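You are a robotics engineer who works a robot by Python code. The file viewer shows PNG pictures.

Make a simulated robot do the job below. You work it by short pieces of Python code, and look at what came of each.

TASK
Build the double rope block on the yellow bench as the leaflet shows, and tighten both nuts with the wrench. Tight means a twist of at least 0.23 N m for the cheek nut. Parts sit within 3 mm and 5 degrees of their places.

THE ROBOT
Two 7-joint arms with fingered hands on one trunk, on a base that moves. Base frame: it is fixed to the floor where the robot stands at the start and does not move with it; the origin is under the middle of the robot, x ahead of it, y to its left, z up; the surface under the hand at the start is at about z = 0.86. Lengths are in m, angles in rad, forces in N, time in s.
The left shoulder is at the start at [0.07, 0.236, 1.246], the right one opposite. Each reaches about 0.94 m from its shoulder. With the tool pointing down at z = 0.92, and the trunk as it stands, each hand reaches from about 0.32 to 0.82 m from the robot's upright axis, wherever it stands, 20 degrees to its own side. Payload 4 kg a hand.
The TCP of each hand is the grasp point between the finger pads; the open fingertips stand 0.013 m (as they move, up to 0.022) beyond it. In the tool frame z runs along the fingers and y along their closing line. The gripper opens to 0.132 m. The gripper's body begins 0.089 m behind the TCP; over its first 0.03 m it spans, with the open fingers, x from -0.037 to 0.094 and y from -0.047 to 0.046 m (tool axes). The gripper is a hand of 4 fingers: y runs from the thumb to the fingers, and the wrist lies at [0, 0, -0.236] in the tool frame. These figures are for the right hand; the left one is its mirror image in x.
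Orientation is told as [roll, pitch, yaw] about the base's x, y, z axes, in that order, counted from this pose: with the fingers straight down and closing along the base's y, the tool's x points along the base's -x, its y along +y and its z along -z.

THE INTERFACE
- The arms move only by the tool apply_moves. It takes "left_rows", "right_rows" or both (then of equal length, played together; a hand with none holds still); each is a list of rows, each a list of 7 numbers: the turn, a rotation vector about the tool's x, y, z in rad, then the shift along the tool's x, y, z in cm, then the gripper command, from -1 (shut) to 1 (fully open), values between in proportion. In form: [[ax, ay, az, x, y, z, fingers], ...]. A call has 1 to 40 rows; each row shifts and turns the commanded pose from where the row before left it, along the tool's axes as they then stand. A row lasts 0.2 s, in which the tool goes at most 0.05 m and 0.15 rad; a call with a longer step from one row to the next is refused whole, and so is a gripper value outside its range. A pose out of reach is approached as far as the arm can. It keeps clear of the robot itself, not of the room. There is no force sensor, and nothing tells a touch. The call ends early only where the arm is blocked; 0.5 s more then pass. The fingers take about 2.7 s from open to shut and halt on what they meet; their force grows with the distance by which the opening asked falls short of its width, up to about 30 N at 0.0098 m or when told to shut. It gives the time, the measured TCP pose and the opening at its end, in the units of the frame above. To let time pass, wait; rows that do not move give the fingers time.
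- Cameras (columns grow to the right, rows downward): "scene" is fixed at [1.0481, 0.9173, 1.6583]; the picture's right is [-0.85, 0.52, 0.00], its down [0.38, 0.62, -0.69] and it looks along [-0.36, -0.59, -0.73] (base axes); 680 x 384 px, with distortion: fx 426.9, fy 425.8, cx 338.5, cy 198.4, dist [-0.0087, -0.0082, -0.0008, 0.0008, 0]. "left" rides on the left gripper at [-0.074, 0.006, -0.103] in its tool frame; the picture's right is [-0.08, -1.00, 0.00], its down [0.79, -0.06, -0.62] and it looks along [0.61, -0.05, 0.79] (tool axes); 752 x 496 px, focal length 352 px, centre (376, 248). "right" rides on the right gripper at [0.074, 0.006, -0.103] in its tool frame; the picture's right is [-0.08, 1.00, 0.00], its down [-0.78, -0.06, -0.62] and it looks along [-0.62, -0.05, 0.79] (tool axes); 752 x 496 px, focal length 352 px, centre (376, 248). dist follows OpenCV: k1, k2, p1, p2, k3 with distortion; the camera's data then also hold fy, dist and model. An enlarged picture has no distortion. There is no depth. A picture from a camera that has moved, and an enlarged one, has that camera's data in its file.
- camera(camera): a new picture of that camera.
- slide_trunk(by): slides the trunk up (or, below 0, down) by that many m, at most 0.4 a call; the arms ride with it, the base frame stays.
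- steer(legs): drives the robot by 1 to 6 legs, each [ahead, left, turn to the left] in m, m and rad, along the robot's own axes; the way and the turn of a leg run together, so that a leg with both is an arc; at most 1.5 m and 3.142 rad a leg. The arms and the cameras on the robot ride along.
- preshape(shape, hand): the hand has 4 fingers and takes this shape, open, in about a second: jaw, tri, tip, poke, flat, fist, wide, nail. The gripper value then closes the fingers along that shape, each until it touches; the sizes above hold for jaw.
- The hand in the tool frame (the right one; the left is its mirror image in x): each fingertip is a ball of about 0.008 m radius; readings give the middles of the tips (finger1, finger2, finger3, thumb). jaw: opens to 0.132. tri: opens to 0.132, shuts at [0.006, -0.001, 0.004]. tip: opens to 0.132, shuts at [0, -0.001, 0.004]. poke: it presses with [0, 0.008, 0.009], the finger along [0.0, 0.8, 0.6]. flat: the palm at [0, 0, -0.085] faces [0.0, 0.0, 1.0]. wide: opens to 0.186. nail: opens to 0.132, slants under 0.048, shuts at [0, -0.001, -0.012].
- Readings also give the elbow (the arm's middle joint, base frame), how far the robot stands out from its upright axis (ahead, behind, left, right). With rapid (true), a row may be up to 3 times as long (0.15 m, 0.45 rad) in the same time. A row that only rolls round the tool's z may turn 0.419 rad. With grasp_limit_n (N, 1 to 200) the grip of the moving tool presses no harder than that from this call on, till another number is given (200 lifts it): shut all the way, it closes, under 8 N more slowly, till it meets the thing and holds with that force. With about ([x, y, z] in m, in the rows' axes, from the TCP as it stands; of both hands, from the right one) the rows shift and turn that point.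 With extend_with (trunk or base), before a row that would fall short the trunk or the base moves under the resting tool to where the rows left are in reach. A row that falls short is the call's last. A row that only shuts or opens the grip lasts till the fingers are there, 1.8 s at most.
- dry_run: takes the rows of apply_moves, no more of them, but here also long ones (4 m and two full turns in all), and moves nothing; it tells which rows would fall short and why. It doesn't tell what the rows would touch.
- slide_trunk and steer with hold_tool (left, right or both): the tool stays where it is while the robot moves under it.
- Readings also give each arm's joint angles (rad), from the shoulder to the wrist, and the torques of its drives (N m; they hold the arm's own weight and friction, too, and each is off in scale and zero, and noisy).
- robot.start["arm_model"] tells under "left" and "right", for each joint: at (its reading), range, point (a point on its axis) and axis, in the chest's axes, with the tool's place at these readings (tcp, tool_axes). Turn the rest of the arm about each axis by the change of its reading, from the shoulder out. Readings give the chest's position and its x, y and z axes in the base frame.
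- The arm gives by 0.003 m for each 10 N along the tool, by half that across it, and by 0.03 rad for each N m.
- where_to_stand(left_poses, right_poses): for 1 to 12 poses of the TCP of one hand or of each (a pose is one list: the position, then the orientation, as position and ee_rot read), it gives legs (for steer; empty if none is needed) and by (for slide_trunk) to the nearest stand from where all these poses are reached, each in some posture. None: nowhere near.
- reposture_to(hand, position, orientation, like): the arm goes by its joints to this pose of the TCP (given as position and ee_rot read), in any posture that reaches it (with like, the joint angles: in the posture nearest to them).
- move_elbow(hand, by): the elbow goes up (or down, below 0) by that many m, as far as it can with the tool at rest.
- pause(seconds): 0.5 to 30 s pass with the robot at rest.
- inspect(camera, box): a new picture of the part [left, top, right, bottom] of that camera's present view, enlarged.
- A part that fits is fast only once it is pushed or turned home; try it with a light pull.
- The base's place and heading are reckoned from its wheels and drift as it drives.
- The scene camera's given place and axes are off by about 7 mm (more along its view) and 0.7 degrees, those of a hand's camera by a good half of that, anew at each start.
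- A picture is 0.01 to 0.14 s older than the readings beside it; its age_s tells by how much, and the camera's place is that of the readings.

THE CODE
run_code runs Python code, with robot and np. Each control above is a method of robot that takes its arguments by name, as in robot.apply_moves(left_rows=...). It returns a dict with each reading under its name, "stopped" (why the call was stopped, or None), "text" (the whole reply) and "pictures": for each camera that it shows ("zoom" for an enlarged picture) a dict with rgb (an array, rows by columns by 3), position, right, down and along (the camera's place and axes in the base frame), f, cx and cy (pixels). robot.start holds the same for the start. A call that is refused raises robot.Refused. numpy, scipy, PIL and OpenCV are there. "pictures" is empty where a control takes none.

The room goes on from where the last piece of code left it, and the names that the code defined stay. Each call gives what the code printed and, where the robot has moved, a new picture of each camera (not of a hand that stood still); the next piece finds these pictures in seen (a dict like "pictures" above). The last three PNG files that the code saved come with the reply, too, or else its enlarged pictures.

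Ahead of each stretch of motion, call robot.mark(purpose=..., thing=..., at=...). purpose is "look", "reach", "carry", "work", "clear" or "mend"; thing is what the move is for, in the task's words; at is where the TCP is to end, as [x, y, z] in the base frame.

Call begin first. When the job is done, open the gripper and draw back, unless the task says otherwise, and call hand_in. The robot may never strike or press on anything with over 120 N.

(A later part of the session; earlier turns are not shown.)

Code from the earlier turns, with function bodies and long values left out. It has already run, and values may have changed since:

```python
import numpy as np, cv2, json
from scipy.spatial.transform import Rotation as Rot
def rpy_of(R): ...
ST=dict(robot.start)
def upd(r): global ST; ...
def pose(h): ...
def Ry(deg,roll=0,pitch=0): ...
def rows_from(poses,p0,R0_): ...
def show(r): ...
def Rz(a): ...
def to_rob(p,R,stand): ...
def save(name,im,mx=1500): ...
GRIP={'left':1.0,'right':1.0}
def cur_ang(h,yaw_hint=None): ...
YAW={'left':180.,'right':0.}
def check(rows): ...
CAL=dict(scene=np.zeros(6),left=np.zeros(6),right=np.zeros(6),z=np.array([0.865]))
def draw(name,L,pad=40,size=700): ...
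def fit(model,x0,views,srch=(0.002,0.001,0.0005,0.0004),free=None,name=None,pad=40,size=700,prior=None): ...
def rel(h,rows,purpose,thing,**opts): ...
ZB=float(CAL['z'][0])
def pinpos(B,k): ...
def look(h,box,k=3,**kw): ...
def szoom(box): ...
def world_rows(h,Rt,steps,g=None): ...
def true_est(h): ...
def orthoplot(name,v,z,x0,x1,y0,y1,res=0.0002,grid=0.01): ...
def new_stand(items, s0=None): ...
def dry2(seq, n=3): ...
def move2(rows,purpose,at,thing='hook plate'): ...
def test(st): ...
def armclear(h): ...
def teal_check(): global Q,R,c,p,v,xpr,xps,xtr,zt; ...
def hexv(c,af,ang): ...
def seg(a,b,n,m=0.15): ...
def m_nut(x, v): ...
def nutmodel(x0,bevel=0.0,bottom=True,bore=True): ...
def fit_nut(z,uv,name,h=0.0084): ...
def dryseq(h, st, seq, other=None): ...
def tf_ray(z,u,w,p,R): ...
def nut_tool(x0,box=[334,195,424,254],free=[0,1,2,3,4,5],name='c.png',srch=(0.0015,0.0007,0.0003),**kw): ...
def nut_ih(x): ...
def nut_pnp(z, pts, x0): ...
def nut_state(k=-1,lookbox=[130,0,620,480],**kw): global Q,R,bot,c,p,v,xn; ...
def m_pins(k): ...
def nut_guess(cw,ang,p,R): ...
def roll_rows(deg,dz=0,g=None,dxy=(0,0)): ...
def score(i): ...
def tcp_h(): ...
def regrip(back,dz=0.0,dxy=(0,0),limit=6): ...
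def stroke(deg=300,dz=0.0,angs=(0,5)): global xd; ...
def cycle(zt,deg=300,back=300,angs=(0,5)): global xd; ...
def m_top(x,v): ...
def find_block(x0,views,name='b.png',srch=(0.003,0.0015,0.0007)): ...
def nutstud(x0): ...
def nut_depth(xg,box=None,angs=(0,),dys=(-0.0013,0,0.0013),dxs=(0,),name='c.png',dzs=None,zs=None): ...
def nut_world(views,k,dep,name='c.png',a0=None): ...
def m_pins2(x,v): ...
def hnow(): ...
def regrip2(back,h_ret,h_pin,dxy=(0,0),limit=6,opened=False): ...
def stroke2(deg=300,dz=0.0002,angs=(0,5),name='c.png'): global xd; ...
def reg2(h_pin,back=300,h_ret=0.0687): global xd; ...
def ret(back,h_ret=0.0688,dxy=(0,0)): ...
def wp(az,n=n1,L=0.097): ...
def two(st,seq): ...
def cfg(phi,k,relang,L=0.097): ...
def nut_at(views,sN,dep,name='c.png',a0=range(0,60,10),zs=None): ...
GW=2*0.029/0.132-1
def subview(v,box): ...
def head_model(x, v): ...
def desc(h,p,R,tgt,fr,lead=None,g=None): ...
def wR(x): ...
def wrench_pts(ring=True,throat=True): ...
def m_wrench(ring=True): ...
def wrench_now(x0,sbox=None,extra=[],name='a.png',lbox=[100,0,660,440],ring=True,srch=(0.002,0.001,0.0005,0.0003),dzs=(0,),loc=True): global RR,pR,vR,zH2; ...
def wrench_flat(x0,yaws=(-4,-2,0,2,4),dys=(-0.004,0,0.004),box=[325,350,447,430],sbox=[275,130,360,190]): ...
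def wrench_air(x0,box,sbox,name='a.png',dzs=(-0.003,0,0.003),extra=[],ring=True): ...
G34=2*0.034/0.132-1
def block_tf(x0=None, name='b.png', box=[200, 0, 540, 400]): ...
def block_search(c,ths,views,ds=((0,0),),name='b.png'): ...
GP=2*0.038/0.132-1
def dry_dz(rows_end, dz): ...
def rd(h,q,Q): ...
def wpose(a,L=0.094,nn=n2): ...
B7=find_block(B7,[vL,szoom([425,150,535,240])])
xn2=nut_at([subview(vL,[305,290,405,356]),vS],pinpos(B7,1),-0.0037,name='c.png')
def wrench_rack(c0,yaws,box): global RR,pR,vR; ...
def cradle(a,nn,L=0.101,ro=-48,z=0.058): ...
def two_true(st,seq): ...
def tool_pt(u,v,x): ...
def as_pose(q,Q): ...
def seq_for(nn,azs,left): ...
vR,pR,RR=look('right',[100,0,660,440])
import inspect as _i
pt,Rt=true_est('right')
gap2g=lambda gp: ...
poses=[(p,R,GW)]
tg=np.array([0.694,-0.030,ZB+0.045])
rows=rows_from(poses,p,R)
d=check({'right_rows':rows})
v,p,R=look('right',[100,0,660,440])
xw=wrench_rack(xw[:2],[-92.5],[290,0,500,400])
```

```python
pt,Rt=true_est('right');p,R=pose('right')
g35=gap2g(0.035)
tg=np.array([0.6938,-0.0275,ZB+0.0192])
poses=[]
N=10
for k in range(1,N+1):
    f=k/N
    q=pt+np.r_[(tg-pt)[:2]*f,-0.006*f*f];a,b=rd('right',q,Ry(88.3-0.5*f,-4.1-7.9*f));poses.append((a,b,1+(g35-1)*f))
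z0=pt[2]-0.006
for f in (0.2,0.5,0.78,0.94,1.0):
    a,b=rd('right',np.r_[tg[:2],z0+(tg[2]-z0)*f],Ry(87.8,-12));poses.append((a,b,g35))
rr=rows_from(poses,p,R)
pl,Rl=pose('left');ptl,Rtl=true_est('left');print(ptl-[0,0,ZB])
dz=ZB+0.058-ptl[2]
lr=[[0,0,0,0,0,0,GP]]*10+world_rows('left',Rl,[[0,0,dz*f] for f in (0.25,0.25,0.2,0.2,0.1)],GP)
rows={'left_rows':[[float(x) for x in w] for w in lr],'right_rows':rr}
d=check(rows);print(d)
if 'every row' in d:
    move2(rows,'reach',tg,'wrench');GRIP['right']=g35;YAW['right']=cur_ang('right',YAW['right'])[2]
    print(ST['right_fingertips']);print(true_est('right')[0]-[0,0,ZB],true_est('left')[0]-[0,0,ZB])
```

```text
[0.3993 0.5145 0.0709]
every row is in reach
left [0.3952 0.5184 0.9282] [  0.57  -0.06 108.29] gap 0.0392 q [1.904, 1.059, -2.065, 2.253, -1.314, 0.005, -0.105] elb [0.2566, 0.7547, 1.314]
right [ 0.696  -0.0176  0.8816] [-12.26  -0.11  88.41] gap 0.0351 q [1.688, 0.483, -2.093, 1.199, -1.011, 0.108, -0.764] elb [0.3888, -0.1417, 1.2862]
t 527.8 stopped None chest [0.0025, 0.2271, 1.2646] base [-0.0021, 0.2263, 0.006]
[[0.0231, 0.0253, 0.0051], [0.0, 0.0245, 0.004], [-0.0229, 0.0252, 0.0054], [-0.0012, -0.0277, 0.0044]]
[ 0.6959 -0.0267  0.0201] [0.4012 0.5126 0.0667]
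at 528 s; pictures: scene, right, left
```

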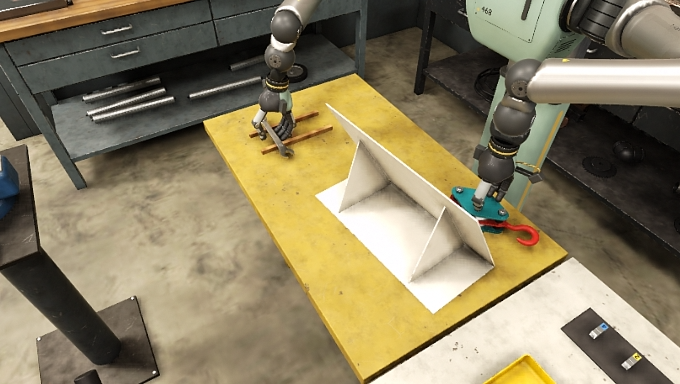

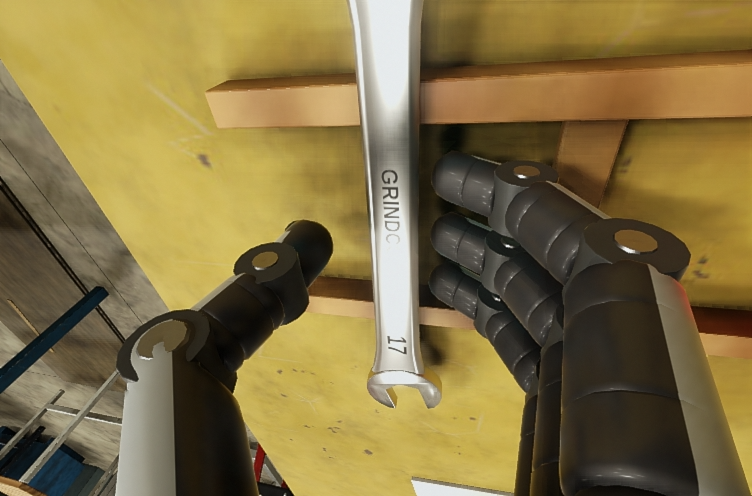

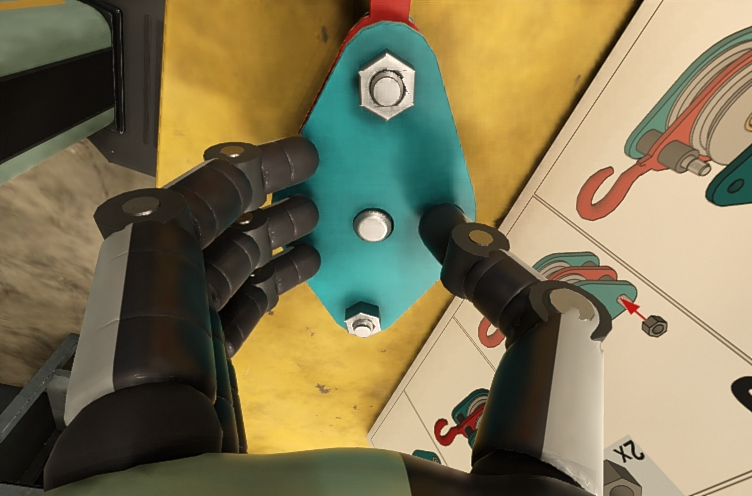

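```python
p,R=pose('right')
gaps=[0.027,0.019,0.0155,0.012,0.0085,0.005,0.0,0.0]
steps=[[-0.0005,0,-0.0017],[-0.0005,0,-0.0012],[-0.0003,0,-0.0005],[0,0,-0.0004],[0,0,-0.0004],[0,0,-0.0004],[0,0,-0.0003],[0,0,0]]
rows=[[0,0,0,*(R.T@np.array(s)*100),gap2g(g)] for s,g in zip(steps,gaps)]
r=rel('right',rows,'reach','wrench',grasp_limit_n=8)
print(true_est('right')[0]-[0,0,ZB],true_est('left')[0]-[0,0,ZB])
```

```text
left [0.3954 0.5187 0.9283] [  0.57  -0.06 108.29] gap 0.0392 q [1.904, 1.061, -2.065, 2.253, -1.316, 0.007, -0.106] elb [0.2536, 0.7547, 1.3119]
right [ 0.6938 -0.0186  0.8742] [-12.26  -0.11  88.41] gap 0.0074 q [1.679, 0.487, -2.093, 1.204, -1.004, 0.101, -0.763] elb [0.3922, -0.1451, 1.2837]
t 531.6 stopped None chest [0.0028, 0.227, 1.2645] base [-0.0021, 0.2263, 0.006]
[[0.023, 0.0102, 0.0042], [0.0001, 0.0088, 0.004], [-0.0233, 0.0076, 0.0041], [0.0008, -0.0071, 0.0013]]
[ 0.6937 -0.0277  0.0127] [0.4015 0.5129 0.0668]
at 532 s; pictures: scene, right
```

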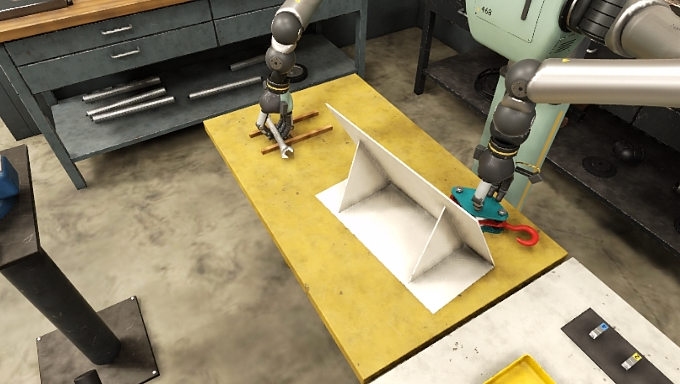

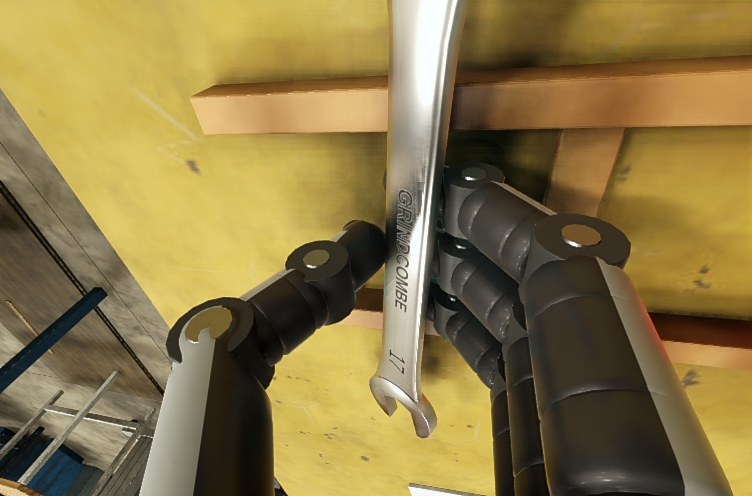

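```python
vR,pR,RR=look('right',[100,0,660,440])
zz=subview(vR,[340,340,480,450]);vS=szoom([245,110,315,170]);z2=subview(vR,[300,130,540,330])
save('a.png',np.hstack([cv2.resize(z['rgb'],None,fx=496/z['rgb'].shape[0],fy=496/z['rgb'].shape[0]) for z in (zz,vS,z2)]),2100)
```

```text
located n=102 med=0.10mm d= [-0.   -1.08 -0.57 -0.28 -0.28  0.23] sd [0.29 0.17 0.24 0.75 1.1  0.9 ]
tcp [ 0.6942 -0.0278  0.8754] [-12.28  -0.03  87.86]
at 532 s; pictures: none, as the robot has not moved
```

```python
# first guess from the jaw tips, then fit
best=[]
for ro in (-50,-42,-35,-28):
  for dx in (-0.003,0,0.003):
    for dz in (0,0.003,0.006):
      x0=np.array([0.6945+dx,0.0667,ZB+0.0205+dz,np.radians(-93)/10,0,np.radians(ro)/10])
      x,i=fit(m_wrench(),x0,[zz,vS],srch=(0.002,0.001,0.0005,0.0003));best.append((score(i),x,i))
best.sort(key=lambda a:-a[0])
for s,x,i in best[:4]: print(round(s,2),np.round((x[:3]-[0,0,ZB])*1000,2),np.round(np.degrees(x[3:]*10),2),i)
x=best[0][1]
draw('a.png',[(v,m_wrench()(x,v)[0]) for v in (zz,vS)],60,700)
save('b.png',z2['rgb'],1200)
```

```text
64.85 [692.79  67.76  21.73] [-93.48  -0.88 -28.25] n=119/192 med=0.125mm in=0.65
58.98 [692.8   67.67  21.69] [-93.17   0.04 -28.54] n=119/192 med=0.148mm in=0.62
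56.74 [692.89  68.02  21.94] [-92.43  -0.99 -27.78] n=117/192 med=0.158mm in=0.62
55.18 [692.8   67.86  21.74] [-93.56  -1.54 -28.3 ] n=122/192 med=0.168mm in=0.59
at 532 s; pictures: a.png, b.png
```

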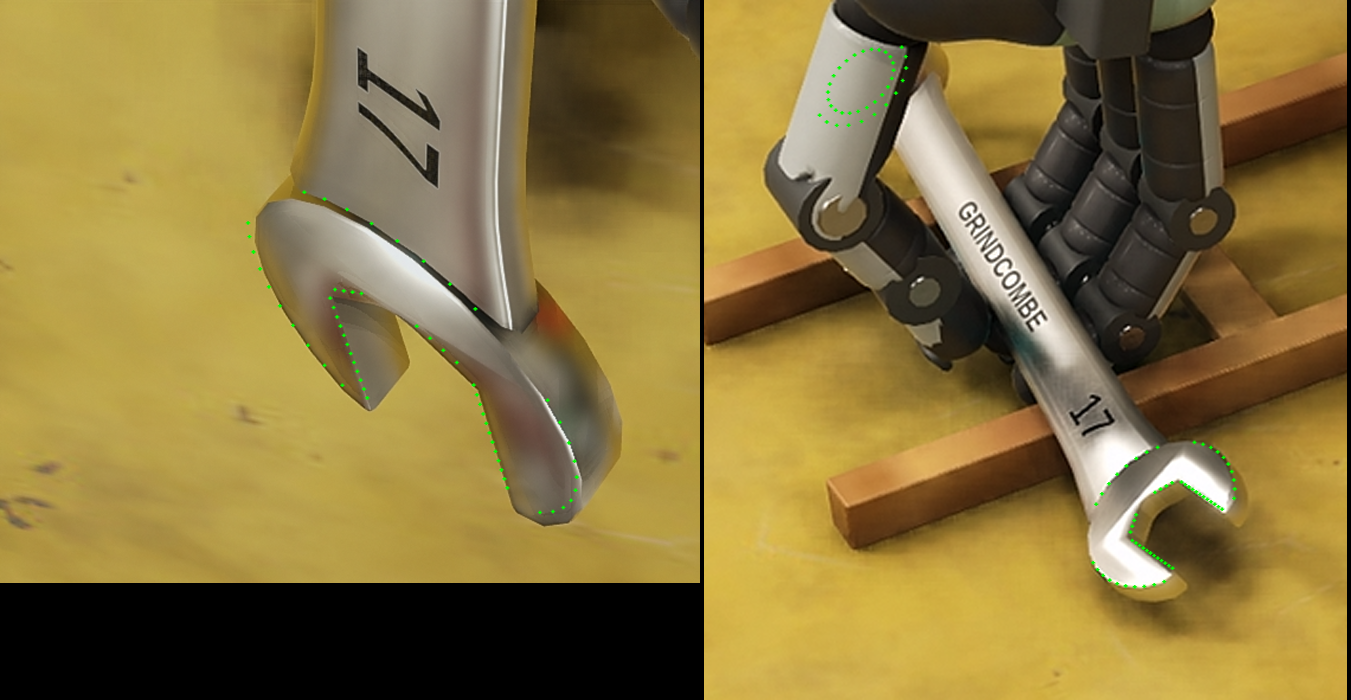

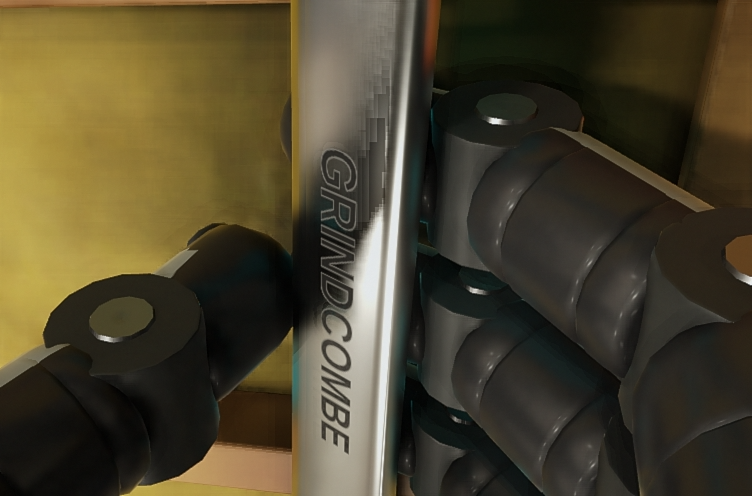

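```python
xw=x.copy()
pt,Rt=true_est('right');p,R=pose('right')
c=np.array([0.6885,-0.0277,ZB+0.0175]);cb=Rt.T@(c-pt);print(cb)
poses=[]
for fz,fr in [(0.08,0.02),(0.22,0.1),(0.4,0.22),(0.56,0.38),(0.7,0.55),(0.82,0.71),(0.92,0.85),(0.98,0.95),(1,1)]:
    Q=Ry(87.7,-12.3-29.7*fr);a,b=rd('right',c+[0,0,0.017*fz]-Q@cb,Q);poses.append((a,b,-1))
rows=rows_from(poses,p,R)
d=check({'right_rows':rows});print(d)
if 'every row' in d:
    rel('right',rows,'carry','wrench');print(true_est('right')[0]-[0,0,ZB])
```

```text
[ 0.0002  0.0041 -0.0058]
every row is in reach
left [0.3952 0.5184 0.9283] [  0.57  -0.06 108.29] gap 0.0392 q [1.904, 1.061, -2.065, 2.251, -1.314, 0.005, -0.106] elb [0.253, 0.7541, 1.3136]
right [ 0.6965 -0.018   0.8966] [-41.83  -0.11  88.35] gap 0.0002 q [1.67, 0.752, -2.126, 1.712, -0.616, -0.581, -0.731] elb [0.3454, -0.2261, 1.2755]
t 534.1 stopped None chest [0.0022, 0.2266, 1.2646] base [-0.0021, 0.2263, 0.006]
[[0.0232, 0.0035, 0.0033], [0.0, 0.0099, 0.0069], [-0.0228, 0.0018, 0.0046], [-0.0001, 0.0003, 0.0]]
[ 0.6964 -0.0271  0.0351]
at 534 s; pictures: scene, right
```

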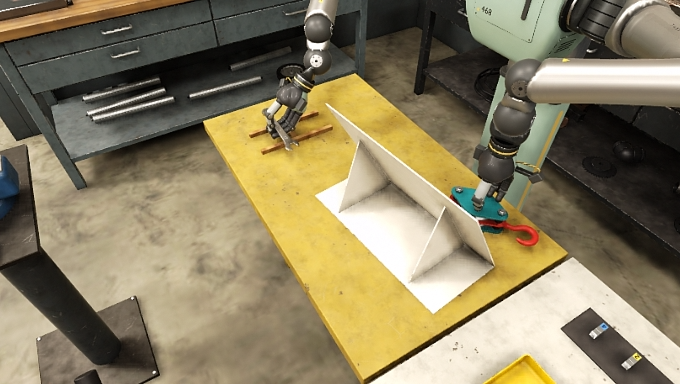

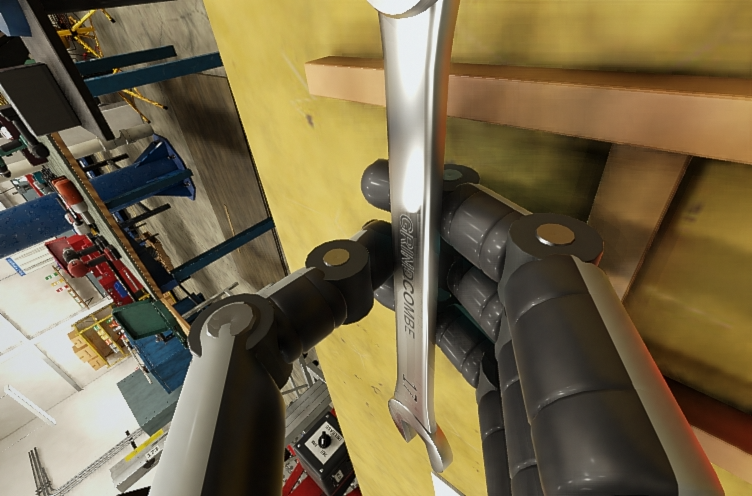

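```python
def wfit(x0,views,drs=(0,),dxs=(0,),dzs=(0,),dps=(0,),dys=(0,),name='a.png',ring=True,free=None,pad=60):
    best=[]
    for dr in drs:
      for dx in dxs:
        for dz in dzs:
          for dp in dps:
           for dy in dys:
            xx=np.array(x0,float);a=xx[3]*10;xx[:2]+=dx*np.array([-np.sin(a),np.cos(a)])+dy*np.array([np.cos(a),np.sin(a)]);xx[2]+=dz;xx[4]+=np.radians(dp)/10;xx[5]+=np.radians(dr)/10
            try: x,i=fit(m_wrench(ring),xx,views,srch=(0.002,0.001,0.0005,0.0003),free=free);best.append((score(i),x,i))
            except Exception as e: pass
    best.sort(key=lambda a:-a[0])
    for s,x,i in best[:3]: print(round(s,1),np.round((x[:3]-[0,0,ZB])*1000,2),np.round(np.degrees(x[3:]*10),2),i)
    x=best[0][1];draw(name,[(v,m_wrench(ring)(x,v)[0]) for v in views],pad,700);return x
vR,pR,RR=look('right',[180,0,752,440])
zz=subview(vR,[350,380,490,485]);vS=szoom([245,110,315,170]);z2=subview(vR,[300,130,540,330]);z3=subview(vR,[330,0,500,110])
save('b.png',np.hstack([cv2.resize(z['rgb'],None,fx=496/z['rgb'].shape[0],fy=496/z['rgb'].shape[0]) for z in (zz,vS,z2)]),2100)
x0=np.array([0.692,0.068,ZB+0.040,np.radians(-93)/10,0,np.radians(-8)/10])
x=wfit(x0,[zz,vS],drs=(-8,0,8),dxs=(-0.008,-0.004,0,0.004),dzs=(-0.004,0,0.004))
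```

```text
located n=249 med=0.09mm d= [ 1.13 -0.46  0.66 -2.11  1.53  0.76] sd [0.22 0.13 0.12 0.28 0.55 0.52]
tcp [ 0.6965 -0.0281  0.8958] [-41.81   0.06  87.7 ]
92.6 [680.63  72.54  44.74] [-91.25  -0.38  -9.75] n=129/192 med=0.093mm in=0.79
33.9 [684.79  67.69  39.64] [-92.96  -0.34 -18.8 ] n=91/192 med=0.171mm in=0.56
30.5 [683.66  70.01  45.04] [-91.93  -0.45   0.45] n=68/192 med=0.123mm in=0.63
at 534 s; pictures: a.png
```

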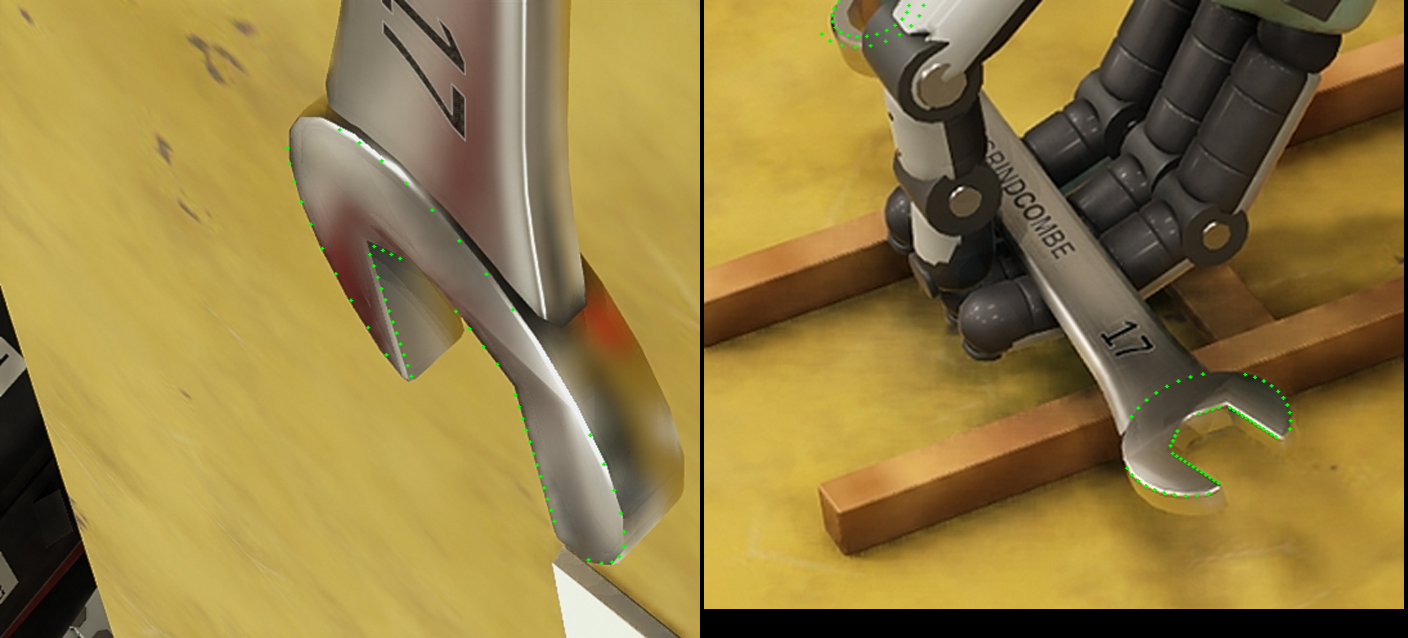

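```python
xw=x.copy();print(ST['t'])
r=upd(robot.pause(seconds=1.0));print(ST['t'],ST['right_fingertips'])
vR,pR,RR=look('right',[180,0,752,440])
zz=subview(vR,[350,380,490,485]);vS=szoom([245,100,315,160])
x=wfit(xw,[zz,vS],dys=(0,-0.002,-0.004))
```

```text
534.1
535.1 [[0.0232, 0.0035, 0.0033], [0.0, 0.0099, 0.0074], [-0.0228, 0.0018, 0.0046], [0.0008, -0.0005, 0.0001]]
located n=258 med=0.10mm d= [ 1.19 -0.54  0.68 -2.07  1.57  0.88] sd [0.22 0.12 0.12 0.28 0.55 0.51]
tcp [ 0.6966 -0.0282  0.8958] [-41.77   0.04  87.7 ]
97.6 [681.77  72.56  44.26] [-91.49   0.04  -8.83] n=130/192 med=0.064mm in=0.80
90.7 [681.86  72.65  44.2 ] [-91.26  -0.28  -8.64] n=131/192 med=0.102mm in=0.77
90.4 [681.79  72.86  44.16] [-91.69   0.46  -8.92] n=129/192 med=0.051mm in=0.74
at 535 s; pictures: scene, a.png
```

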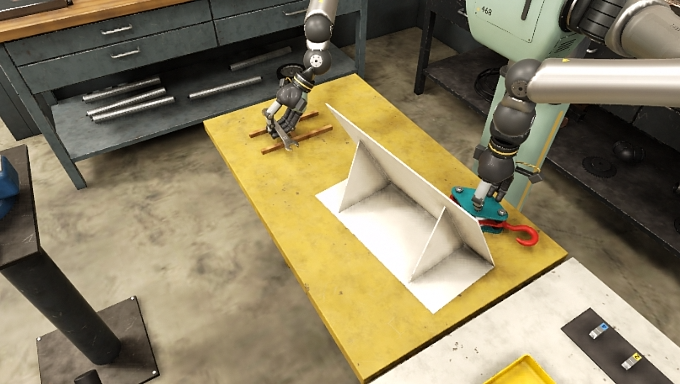

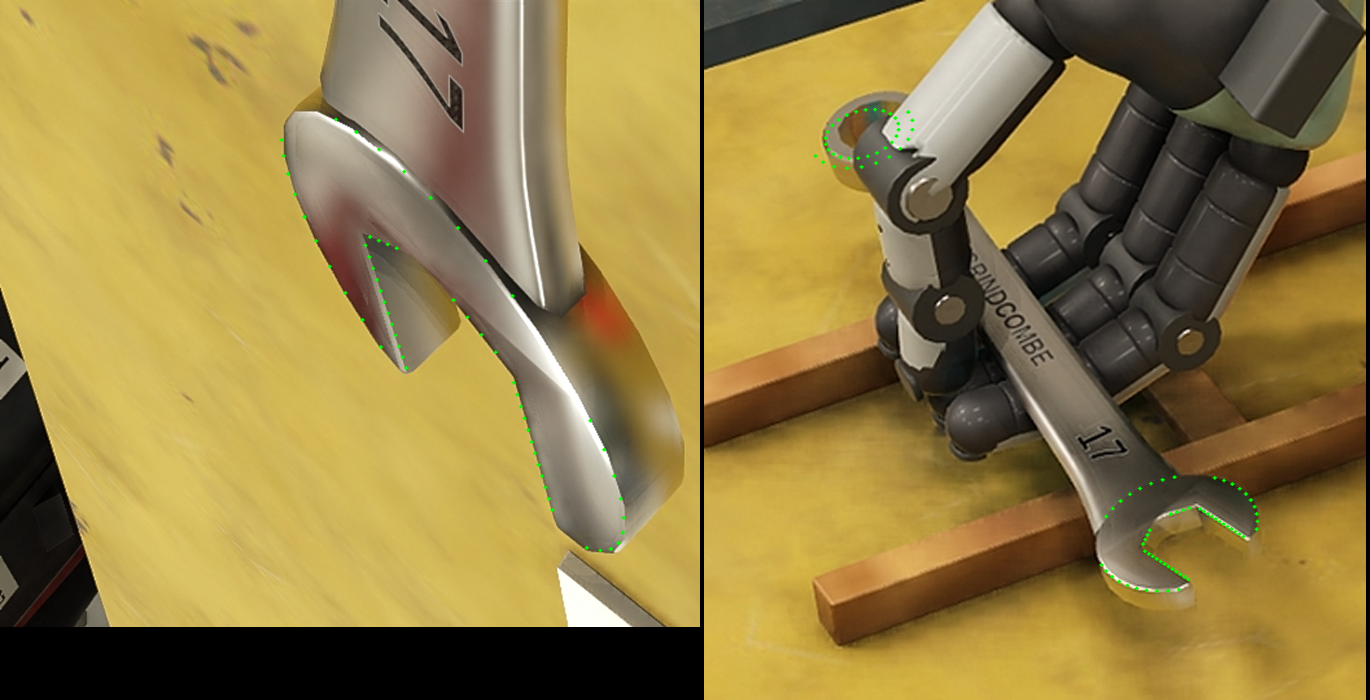

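```python
xw=x.copy()
def set_inhand(x,p,R):
    global WP,WRt
    WP=R.T@(x[:3]-p);WRt=R.T@wR(x);print('head top in tool',np.round(WP*1000,1))
set_inhand(xw,pR,RR)
def tool_for(head,az,pitch=0,roll=0):
    Rw=wR(np.r_[0,0,0,np.radians([az,pitch,roll])/10]);Q=Rw@WRt.T
    return np.array(head)-Q@WP,Q
q,Q=tool_for(xw[:3],-91.5);print(q,np.degrees(rpy_of(Q)))
pt,Rt=true_est('right');p,R=pose('right');pl,Rl=pose('left')
tg=np.array([0.56,-0.028,ZB+0.062])
poses=[(p,R,-1)]*2
n=12
for k in range(1,n+1):
    s=k/n;f=s*s*(3-2*s);fz=min(1,1.8*s);fz=fz*fz*(3-2*fz)
    a,b=rd('right',pt+np.r_[(tg-pt)[:2]*f,(tg-pt)[2]*fz],Ry(87.7,-41.8-3*f));poses.append((a,b,-1))
rr=rows_from(poses,p,R)
lr=world_rows('left',Rl,[[0,0,0.006],[0,0,0.006],[0,0,0.003]],GP)+[[0,0,0,0,0,0,GP]]*(len(rr)-3)
rows={'left_rows':[[float(x) for x in w] for w in lr],'right_rows':rr}
d=check(rows);print(d)
if 'every row' in d:
    move2(rows,'carry',tg,'wrench')
    print(ST['right_fingertips']);print(true_est('right')[0]-[0,0,ZB],true_est('left')[0]-[0,0,ZB])
```

```text
head top in tool [-100.     7.4  -20. ]
[ 0.6979 -0.0282  0.8987] [-50.6057  -0.0431  87.6855]
every row is in reach
left [0.3932 0.52   0.9351] [  0.92  -0.11 108.23] gap 0.0376 q [1.922, 1.07, -2.051, 2.262, -1.335, 0.033, -0.103] elb [0.2517, 0.7571, 1.315]
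right [ 0.5606 -0.0195  0.9225] [-44.81  -0.11  88.41] gap 0.0002 q [1.695, 1.012, -2.115, 2.227, -0.731, -0.909, -0.632] elb [0.2827, -0.2878, 1.2709]
t 538.7 stopped None chest [0.0023, 0.2277, 1.2635] base [-0.0021, 0.2263, 0.006]
[[0.0228, 0.0027, 0.0039], [0.0, 0.0079, 0.006], [-0.0228, 0.0018, 0.0046], [-0.0004, -0.0006, 0.0007]]
[ 0.5605 -0.0271  0.061 ] [0.3993 0.5143 0.0736]
at 539 s; pictures: scene, right, left
```

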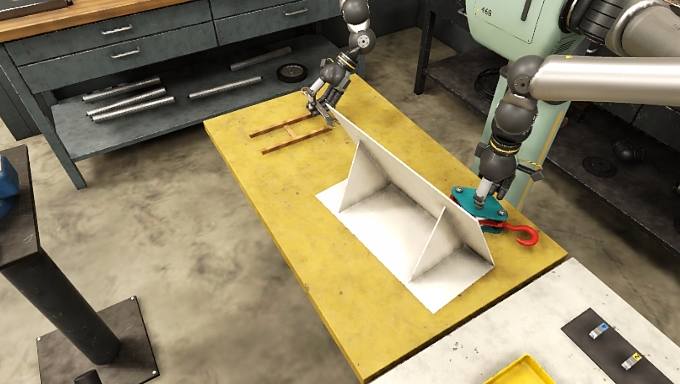

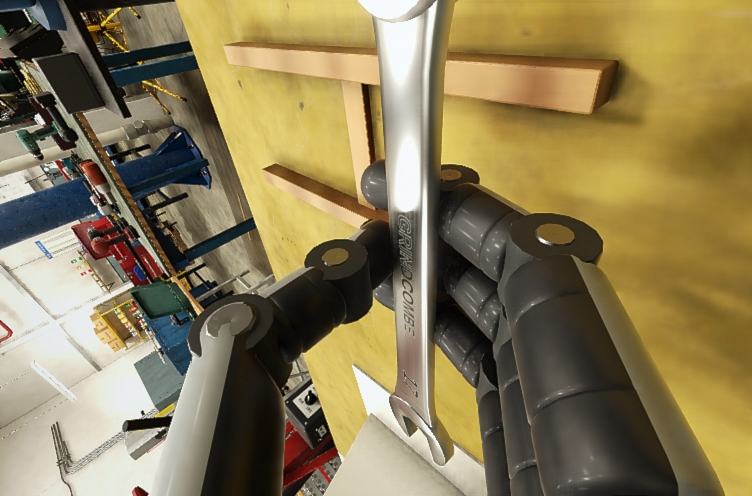

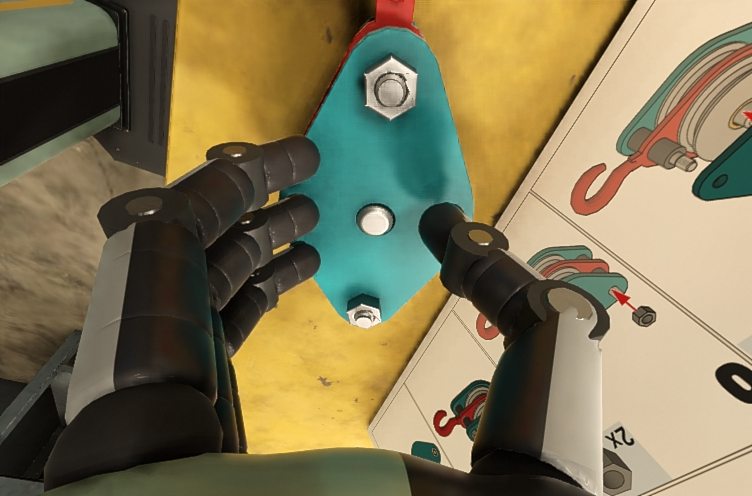

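```python
robot.mark(purpose='carry',thing='wrench',at=[round(float(a),4) for a in pose('right')[0]])
r=upd(robot.slide_trunk(by=0.15,hold_tool='both'));show(r);print(ST['trunk travel left (down, up)'],ST['right_fingertips'])
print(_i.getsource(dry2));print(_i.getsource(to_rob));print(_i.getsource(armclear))
def on_nut(nn,az,out=0.0028,z=0.0613):
    t=np.radians(az+15);return tool_for(np.r_[np.array(nn[:2])+out*np.array([np.cos(t),np.sin(t)]),ZB+z],az)
left=true_est('left')
for st in [(-0.15,0.376,0),(-0.12,0.40,0),(-0.12,0.43,0),(-0.15,0.43,0)]:
    seq=[{'right':(np.array([0.42,0.14,0.92]),Ry(100,-50))},{'right':on_nut(xn2,285.6,0.045)}]+[{'right':on_nut(xn2,a)} for a in (285.6,270,255,240,225,215)]
    for a in seq: a['left']=left
    two_true(st,seq)
```

```text
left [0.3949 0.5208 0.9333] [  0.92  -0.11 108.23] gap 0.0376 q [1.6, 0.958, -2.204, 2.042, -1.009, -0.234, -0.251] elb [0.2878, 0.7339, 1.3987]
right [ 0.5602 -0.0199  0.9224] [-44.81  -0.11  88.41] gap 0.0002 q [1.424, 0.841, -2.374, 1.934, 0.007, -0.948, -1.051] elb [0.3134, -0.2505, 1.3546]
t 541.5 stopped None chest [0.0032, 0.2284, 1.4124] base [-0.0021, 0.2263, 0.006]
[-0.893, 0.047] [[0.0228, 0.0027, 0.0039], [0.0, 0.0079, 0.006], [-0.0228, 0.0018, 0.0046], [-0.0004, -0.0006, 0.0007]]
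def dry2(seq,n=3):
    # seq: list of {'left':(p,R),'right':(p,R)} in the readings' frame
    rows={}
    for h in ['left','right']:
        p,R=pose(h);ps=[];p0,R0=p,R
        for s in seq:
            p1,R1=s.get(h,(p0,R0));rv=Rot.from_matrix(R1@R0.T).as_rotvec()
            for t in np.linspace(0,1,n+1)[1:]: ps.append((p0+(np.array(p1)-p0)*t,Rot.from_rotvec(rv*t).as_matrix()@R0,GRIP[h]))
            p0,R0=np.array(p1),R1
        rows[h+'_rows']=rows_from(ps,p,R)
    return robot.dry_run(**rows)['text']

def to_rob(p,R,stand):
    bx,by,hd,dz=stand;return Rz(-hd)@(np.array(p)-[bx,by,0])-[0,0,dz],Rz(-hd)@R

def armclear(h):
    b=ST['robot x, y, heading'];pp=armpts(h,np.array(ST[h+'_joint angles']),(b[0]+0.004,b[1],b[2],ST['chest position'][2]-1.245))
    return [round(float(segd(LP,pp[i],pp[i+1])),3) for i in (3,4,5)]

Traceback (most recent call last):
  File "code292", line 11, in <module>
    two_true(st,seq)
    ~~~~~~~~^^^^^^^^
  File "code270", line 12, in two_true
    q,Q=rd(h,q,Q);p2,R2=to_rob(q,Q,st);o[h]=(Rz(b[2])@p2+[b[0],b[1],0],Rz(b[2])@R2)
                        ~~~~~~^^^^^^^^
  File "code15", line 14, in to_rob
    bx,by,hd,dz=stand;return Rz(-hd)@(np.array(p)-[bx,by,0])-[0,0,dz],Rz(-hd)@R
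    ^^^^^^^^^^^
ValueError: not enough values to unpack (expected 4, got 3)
at 542 s; pictures: scene
```

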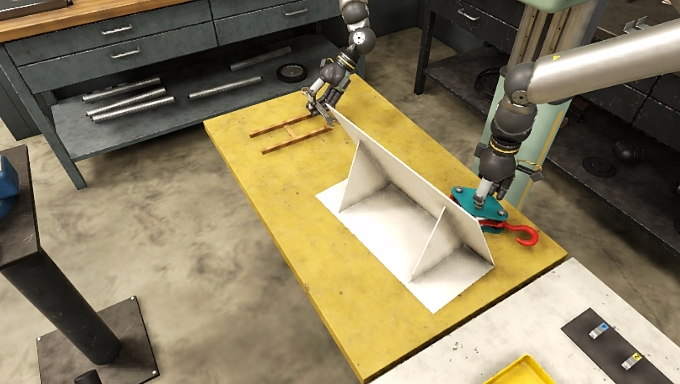

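```python
for st in [(-0.15,0.376,0,0),(-0.12,0.376,0,0),(-0.12,0.41,0,0),(-0.15,0.43,0,0),(-0.18,0.40,0,0),(-0.15,0.34,0,0)]:
    b=ST['robot x, y, heading']
    seq=[{'right':(true_est('right')[0]+[st[0]-b[0],st[1]-b[1],0],true_est('right')[1])},{'right':on_nut(xn2,285.6,0.045)}]+[{'right':on_nut(xn2,a)} for a in (285.6,270,255,240,225,215,205)]
    for a in seq: a['left']=left
    two_true(st,seq)
```

```text
(-0.15, 0.376, 0, 0) 9 right hand would fall short: row 9 (row 9: joint 6 at its end (1 is at the shoulder); short by 0.014 m and 0.122 rad; no clear posture reaches the last pose from here; it does with the base -0.071 m ahead and 0.071 to the left; it does with the tool turned by [0.244, 0.105, 0.0] rad about the base axes; with extend_with the robo
(-0.12, 0.376, 0, 0) 9 right hand would fall short: row 8, 9 (row 8: joint 6 at its end (1 is at the shoulder); short by 0.01 m and 0.087 rad; no clear posture reaches the last pose from here; it does with the base -0.071 m ahead and 0.071 to the left; it does with the tool turned by [0.209, -0.035, 0.14] rad about the base axes; with extend_with the 
(-0.12, 0.41, 0, 0) 9 right hand would fall short: row 8, 9 (row 8: joint 6 at its end (1 is at the shoulder); short by 0.011 m and 0.105 rad; no clear posture reaches the last pose from here; it does with the base -0.071 m ahead and 0.071 to the left; it does with the tool turned by [0.209, -0.035, 0.14] rad about the base axes; with extend_with the
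(-0.15, 0.43, 0, 0) 9 right hand would fall short: row 9 (row 9: joint 6 at its end (1 is at the shoulder); short by 0.018 m and 0.175 rad; no clear posture reaches the last pose from here; it does with the base -0.071 m ahead and 0.071 to the left; it does with the tool turned by [0.244, 0.105, 0.0] rad about the base axes; with extend_with the robo
(-0.18, 0.4, 0, 0) 9 every row is in reach
(-0.15, 0.34, 0, 0) 9 right hand would fall short: row 9 (row 9: the arm would meet the robot's body; short by 0.011 m and 0.105 rad; no clear posture reaches the last pose from here; it does with the base -0.071 m ahead and 0.071 to the left; it does with the tool turned by [0.244, 0.105, 0.0] rad about the base axes; with extend_with the robot look
at 542 s; pictures: scene
```

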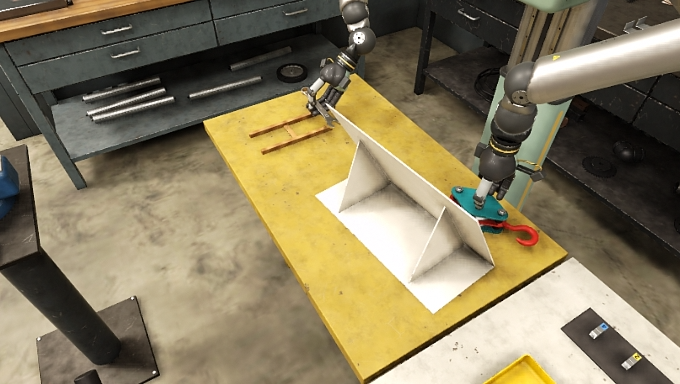

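```python
for st in [(-0.18,0.40,0,0),(-0.18,0.37,0,0),(-0.20,0.38,0,0)]:
    b=ST['robot x, y, heading']
    seq=[{'right':(true_est('right')[0]+[st[0]-b[0],st[1]-b[1],0],true_est('right')[1])},{'right':on_nut(xn2,285.6,0.045)}]+[{'right':on_nut(xn2,a)} for a in (285.6,270,255,240,225,215,205)]
    for a in seq: a['left']=left
    two_true(st,seq)
    park=(np.array([0.40,0.12,ZB+0.07]),Ry(95,-50))
    for y0 in (108,):
        seq=[{'left':(np.array([0.385,0.47,ZB+0.07]),Ry(y0+d)),'right':park} for d in (0,30,60,90,120,150)]
        two_true(st,seq)
    seq=[{'left':(np.array([0.385,0.47,ZB+0.07]),Ry(d)),'right':park} for d in (90,60,30,0,-30,-60)]
    two_true(st,seq)
    n1=np.array([0.395,0.405])
    seq=[{'right':park},{'right':on_nut(n1,272,0.045)}]+[{'right':on_nut(n1,a)} for a in (272,255,240,225,215)]
    for a in seq: a['left']=(np.array([0.382,0.468,ZB+0.066]),Ry(100))
    two_true(st,seq)
```

```text
(-0.18, 0.4, 0, 0) 9 every row is in reach
(-0.18, 0.4, 0, 0) 6 every row is in reach
(-0.18, 0.4, 0, 0) 6 every row is in reach
(-0.18, 0.4, 0, 0) 7 every row is in reach
(-0.18, 0.37, 0, 0) 9 every row is in reach
(-0.18, 0.37, 0, 0) 6 every row is in reach
(-0.18, 0.37, 0, 0) 6 every row is in reach
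(-0.18, 0.37, 0, 0) 7 every row is in reach
(-0.2, 0.38, 0, 0) 9 every row is in reach
(-0.2, 0.38, 0, 0) 6 every row is in reach
(-0.2, 0.38, 0, 0) 6 every row is in reach
(-0.2, 0.38, 0, 0) 7 every row is in reach
at 542 s; pictures: scene
```

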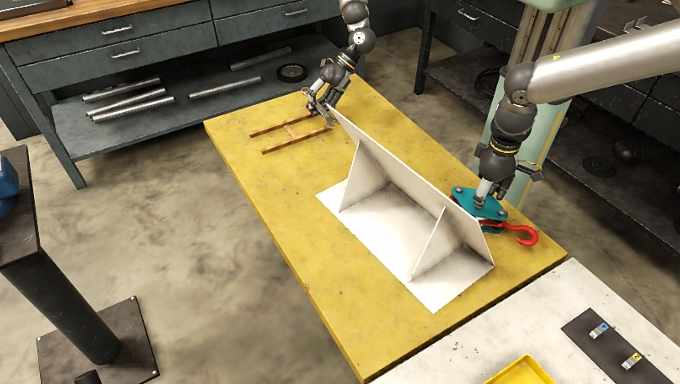

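```python
b=ST['robot x, y, heading'];d=Rz(-b[2])@np.array([-0.18-b[0],0.385-b[1],0])
robot.mark(purpose='carry',thing='wrench',at=[round(float(a),4) for a in pose('right')[0]+[-0.178,0.159,0]])
r=upd(robot.steer(legs=[[float(d[0]),float(d[1]),0.0]],hold_tool='left'));show(r);print(ST['right_fingertips'])
s8=CAL['s',8];STAND=9;CAL['s',9]=s8.copy()
for h in ('left','right'): YAW[h]=cur_ang(h,YAW[h])[2]
```

```text
left [0.3953 0.5171 0.935 ] [  0.97  -0.23 108.12] gap 0.0376 q [1.518, 0.325, -2.047, 1.323, -1.082, 0.082, -0.23] elb [0.2284, 0.7065, 1.3836]
right [0.3846 0.1363 0.9224] [-44.81  -0.17  88.41] gap 0.0002 q [1.422, 0.841, -2.374, 1.934, 0.012, -0.949, -1.052] elb [0.1366, -0.094, 1.3555]
t 546.9 stopped None chest [-0.1716, 0.3827, 1.4141] base [-0.1747, 0.3836, 0.008]
[[0.0228, 0.0027, 0.0039], [0.0, 0.0079, 0.006], [-0.0228, 0.0018, 0.0046], [-0.0004, -0.0006, 0.0007]]
at 547 s; pictures: scene, right, left
```

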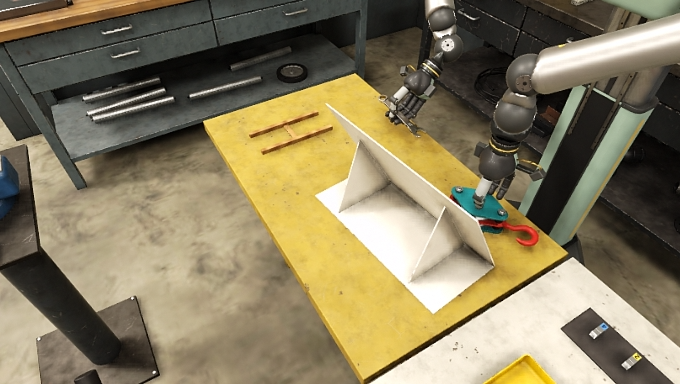

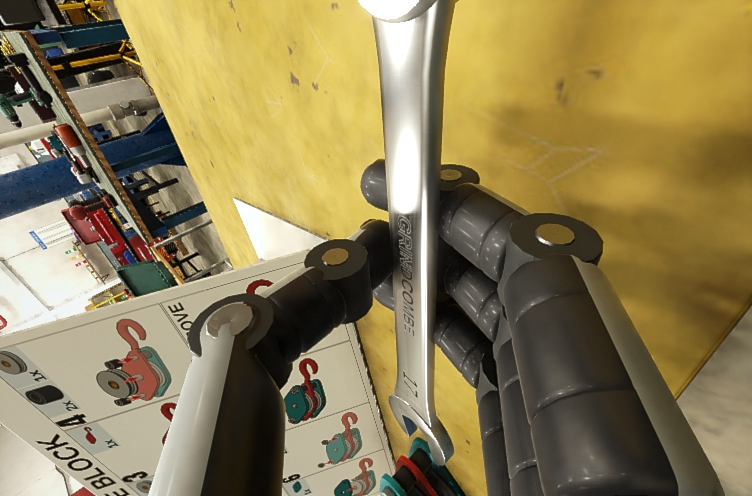

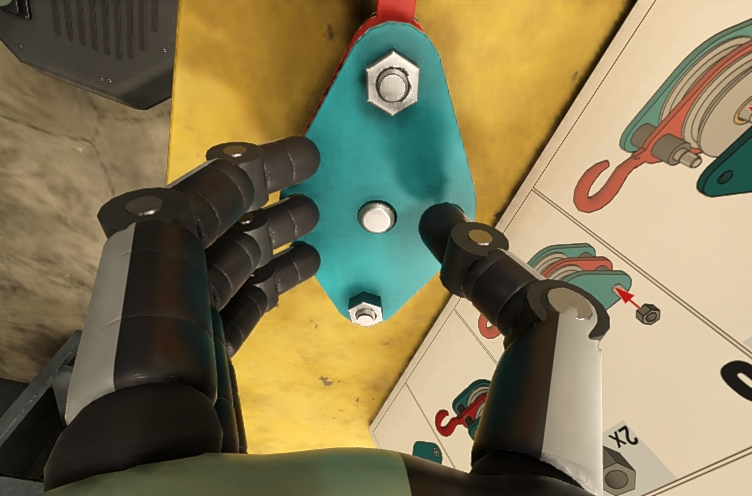

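```python
(vL,pL,RL),(vR,pR,RR)=new_stand([('left',[60,0,700,440]),('right',[100,0,752,440])],s8)
for h,p_ in (('left',pL),('right',pR)): print(h,np.round((p_-true_est(h)[0])*1000,2))
print(B7,xn2)
```

```text
located n=698 med=0.13mm d= [-3.78  1.11  0.49  0.82  1.04  2.86] sd [0.15 0.08 0.14 0.3  0.4  0.32]
tcp [0.3996 0.5129 0.9359] [  1.02  -0.16 107.65]
located n=1356 med=0.14mm d= [-0.82  2.7   0.18 -2.17 -1.24 -1.64] sd [0.05 0.06 0.05 0.07 0.07 0.13]
tcp [0.3846 0.1316 0.9229] [-44.8   -0.05  87.74]
stand [  2.8481  -4.5364 -10.1144]
left [0.23 0.34 0.89]
right [-0.23 -0.35  0.48]
[ 0.4031  0.5073 -0.2833  0.    ] [ 0.4197  0.4536  0.9268 -0.0038  0.0534]
at 547 s; pictures: 2466_zoom.png, 2467_zoom.png, 2468_zoom.png
```

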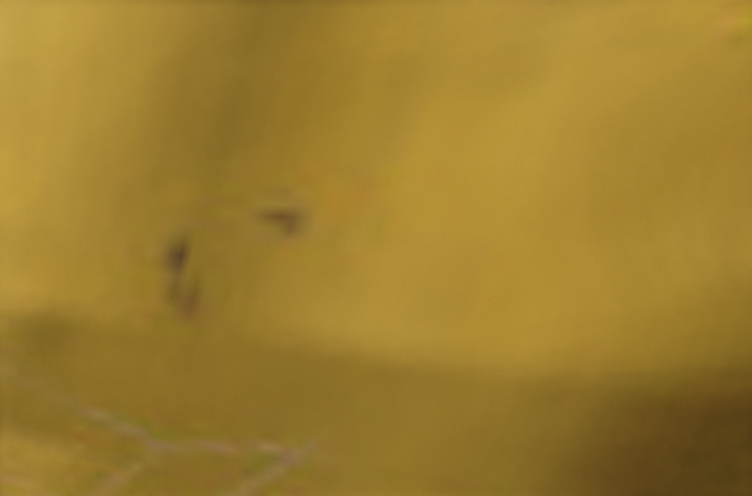

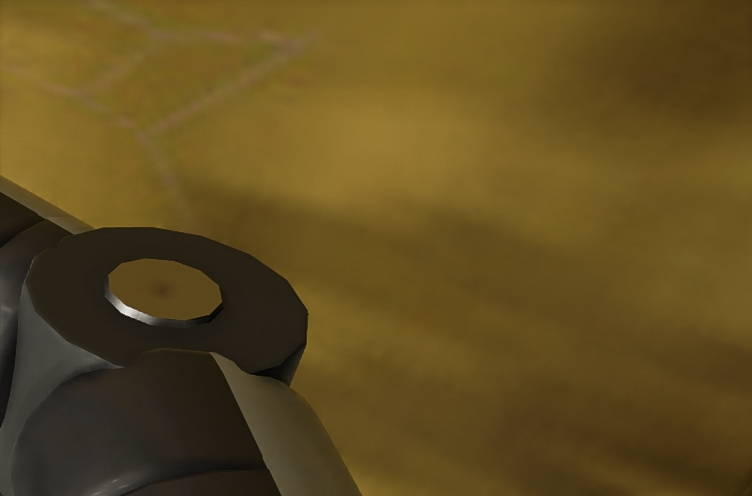

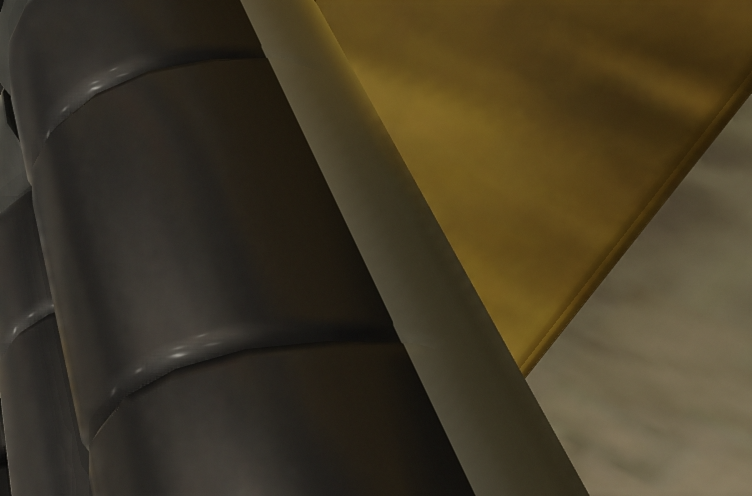

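```python
zb=subview(vL,[260,0,500,340]);zn=subview(vL,[330,280,400,340]);vS=szoom([440,175,520,235])
B8=find_block(B7,[zb,vS])
xn=nut_at([zn,szoom([445,180,475,202])],pinpos(B8,1),-0.0038,a0=(20,30,40))
zz=subview(vR,[350,380,490,485]);vS2=szoom([375,90,440,150])
Rw=RR@WRt;e=Rot.from_matrix(Rw).as_euler('ZYX');x0=np.r_[pR+RR@WP,e/10];print(x0[:3]-[0,0,ZB],np.degrees(e))
x=wfit(x0,[zz,vS2],dxs=(-0.001,0.001),dzs=(-0.001,0.001))
```

```text
block [406.  505.5] -163.0 n=247/304 med=0.188mm in=0.52
nut [421.7 451.9] top over stud top -3.79 ang 29.6 n=163/170 med=0.040mm in=0.94
[0.3691 0.2323 0.0705] [-91.4438   0.0926  -5.8039]
88.7 [369.66 232.87  68.28] [-91.3   -0.81  -5.47] n=141/192 med=0.072mm in=0.68
81.7 [369.26 232.01  68.6 ] [-91.72  -0.63  -5.53] n=141/192 med=0.100mm in=0.65
41.7 [366.3  231.82  70.24] [-91.     0.03  -8.02] n=104/192 med=0.165mm in=0.56
at 547 s; pictures: b.png, c.png, a.png
```

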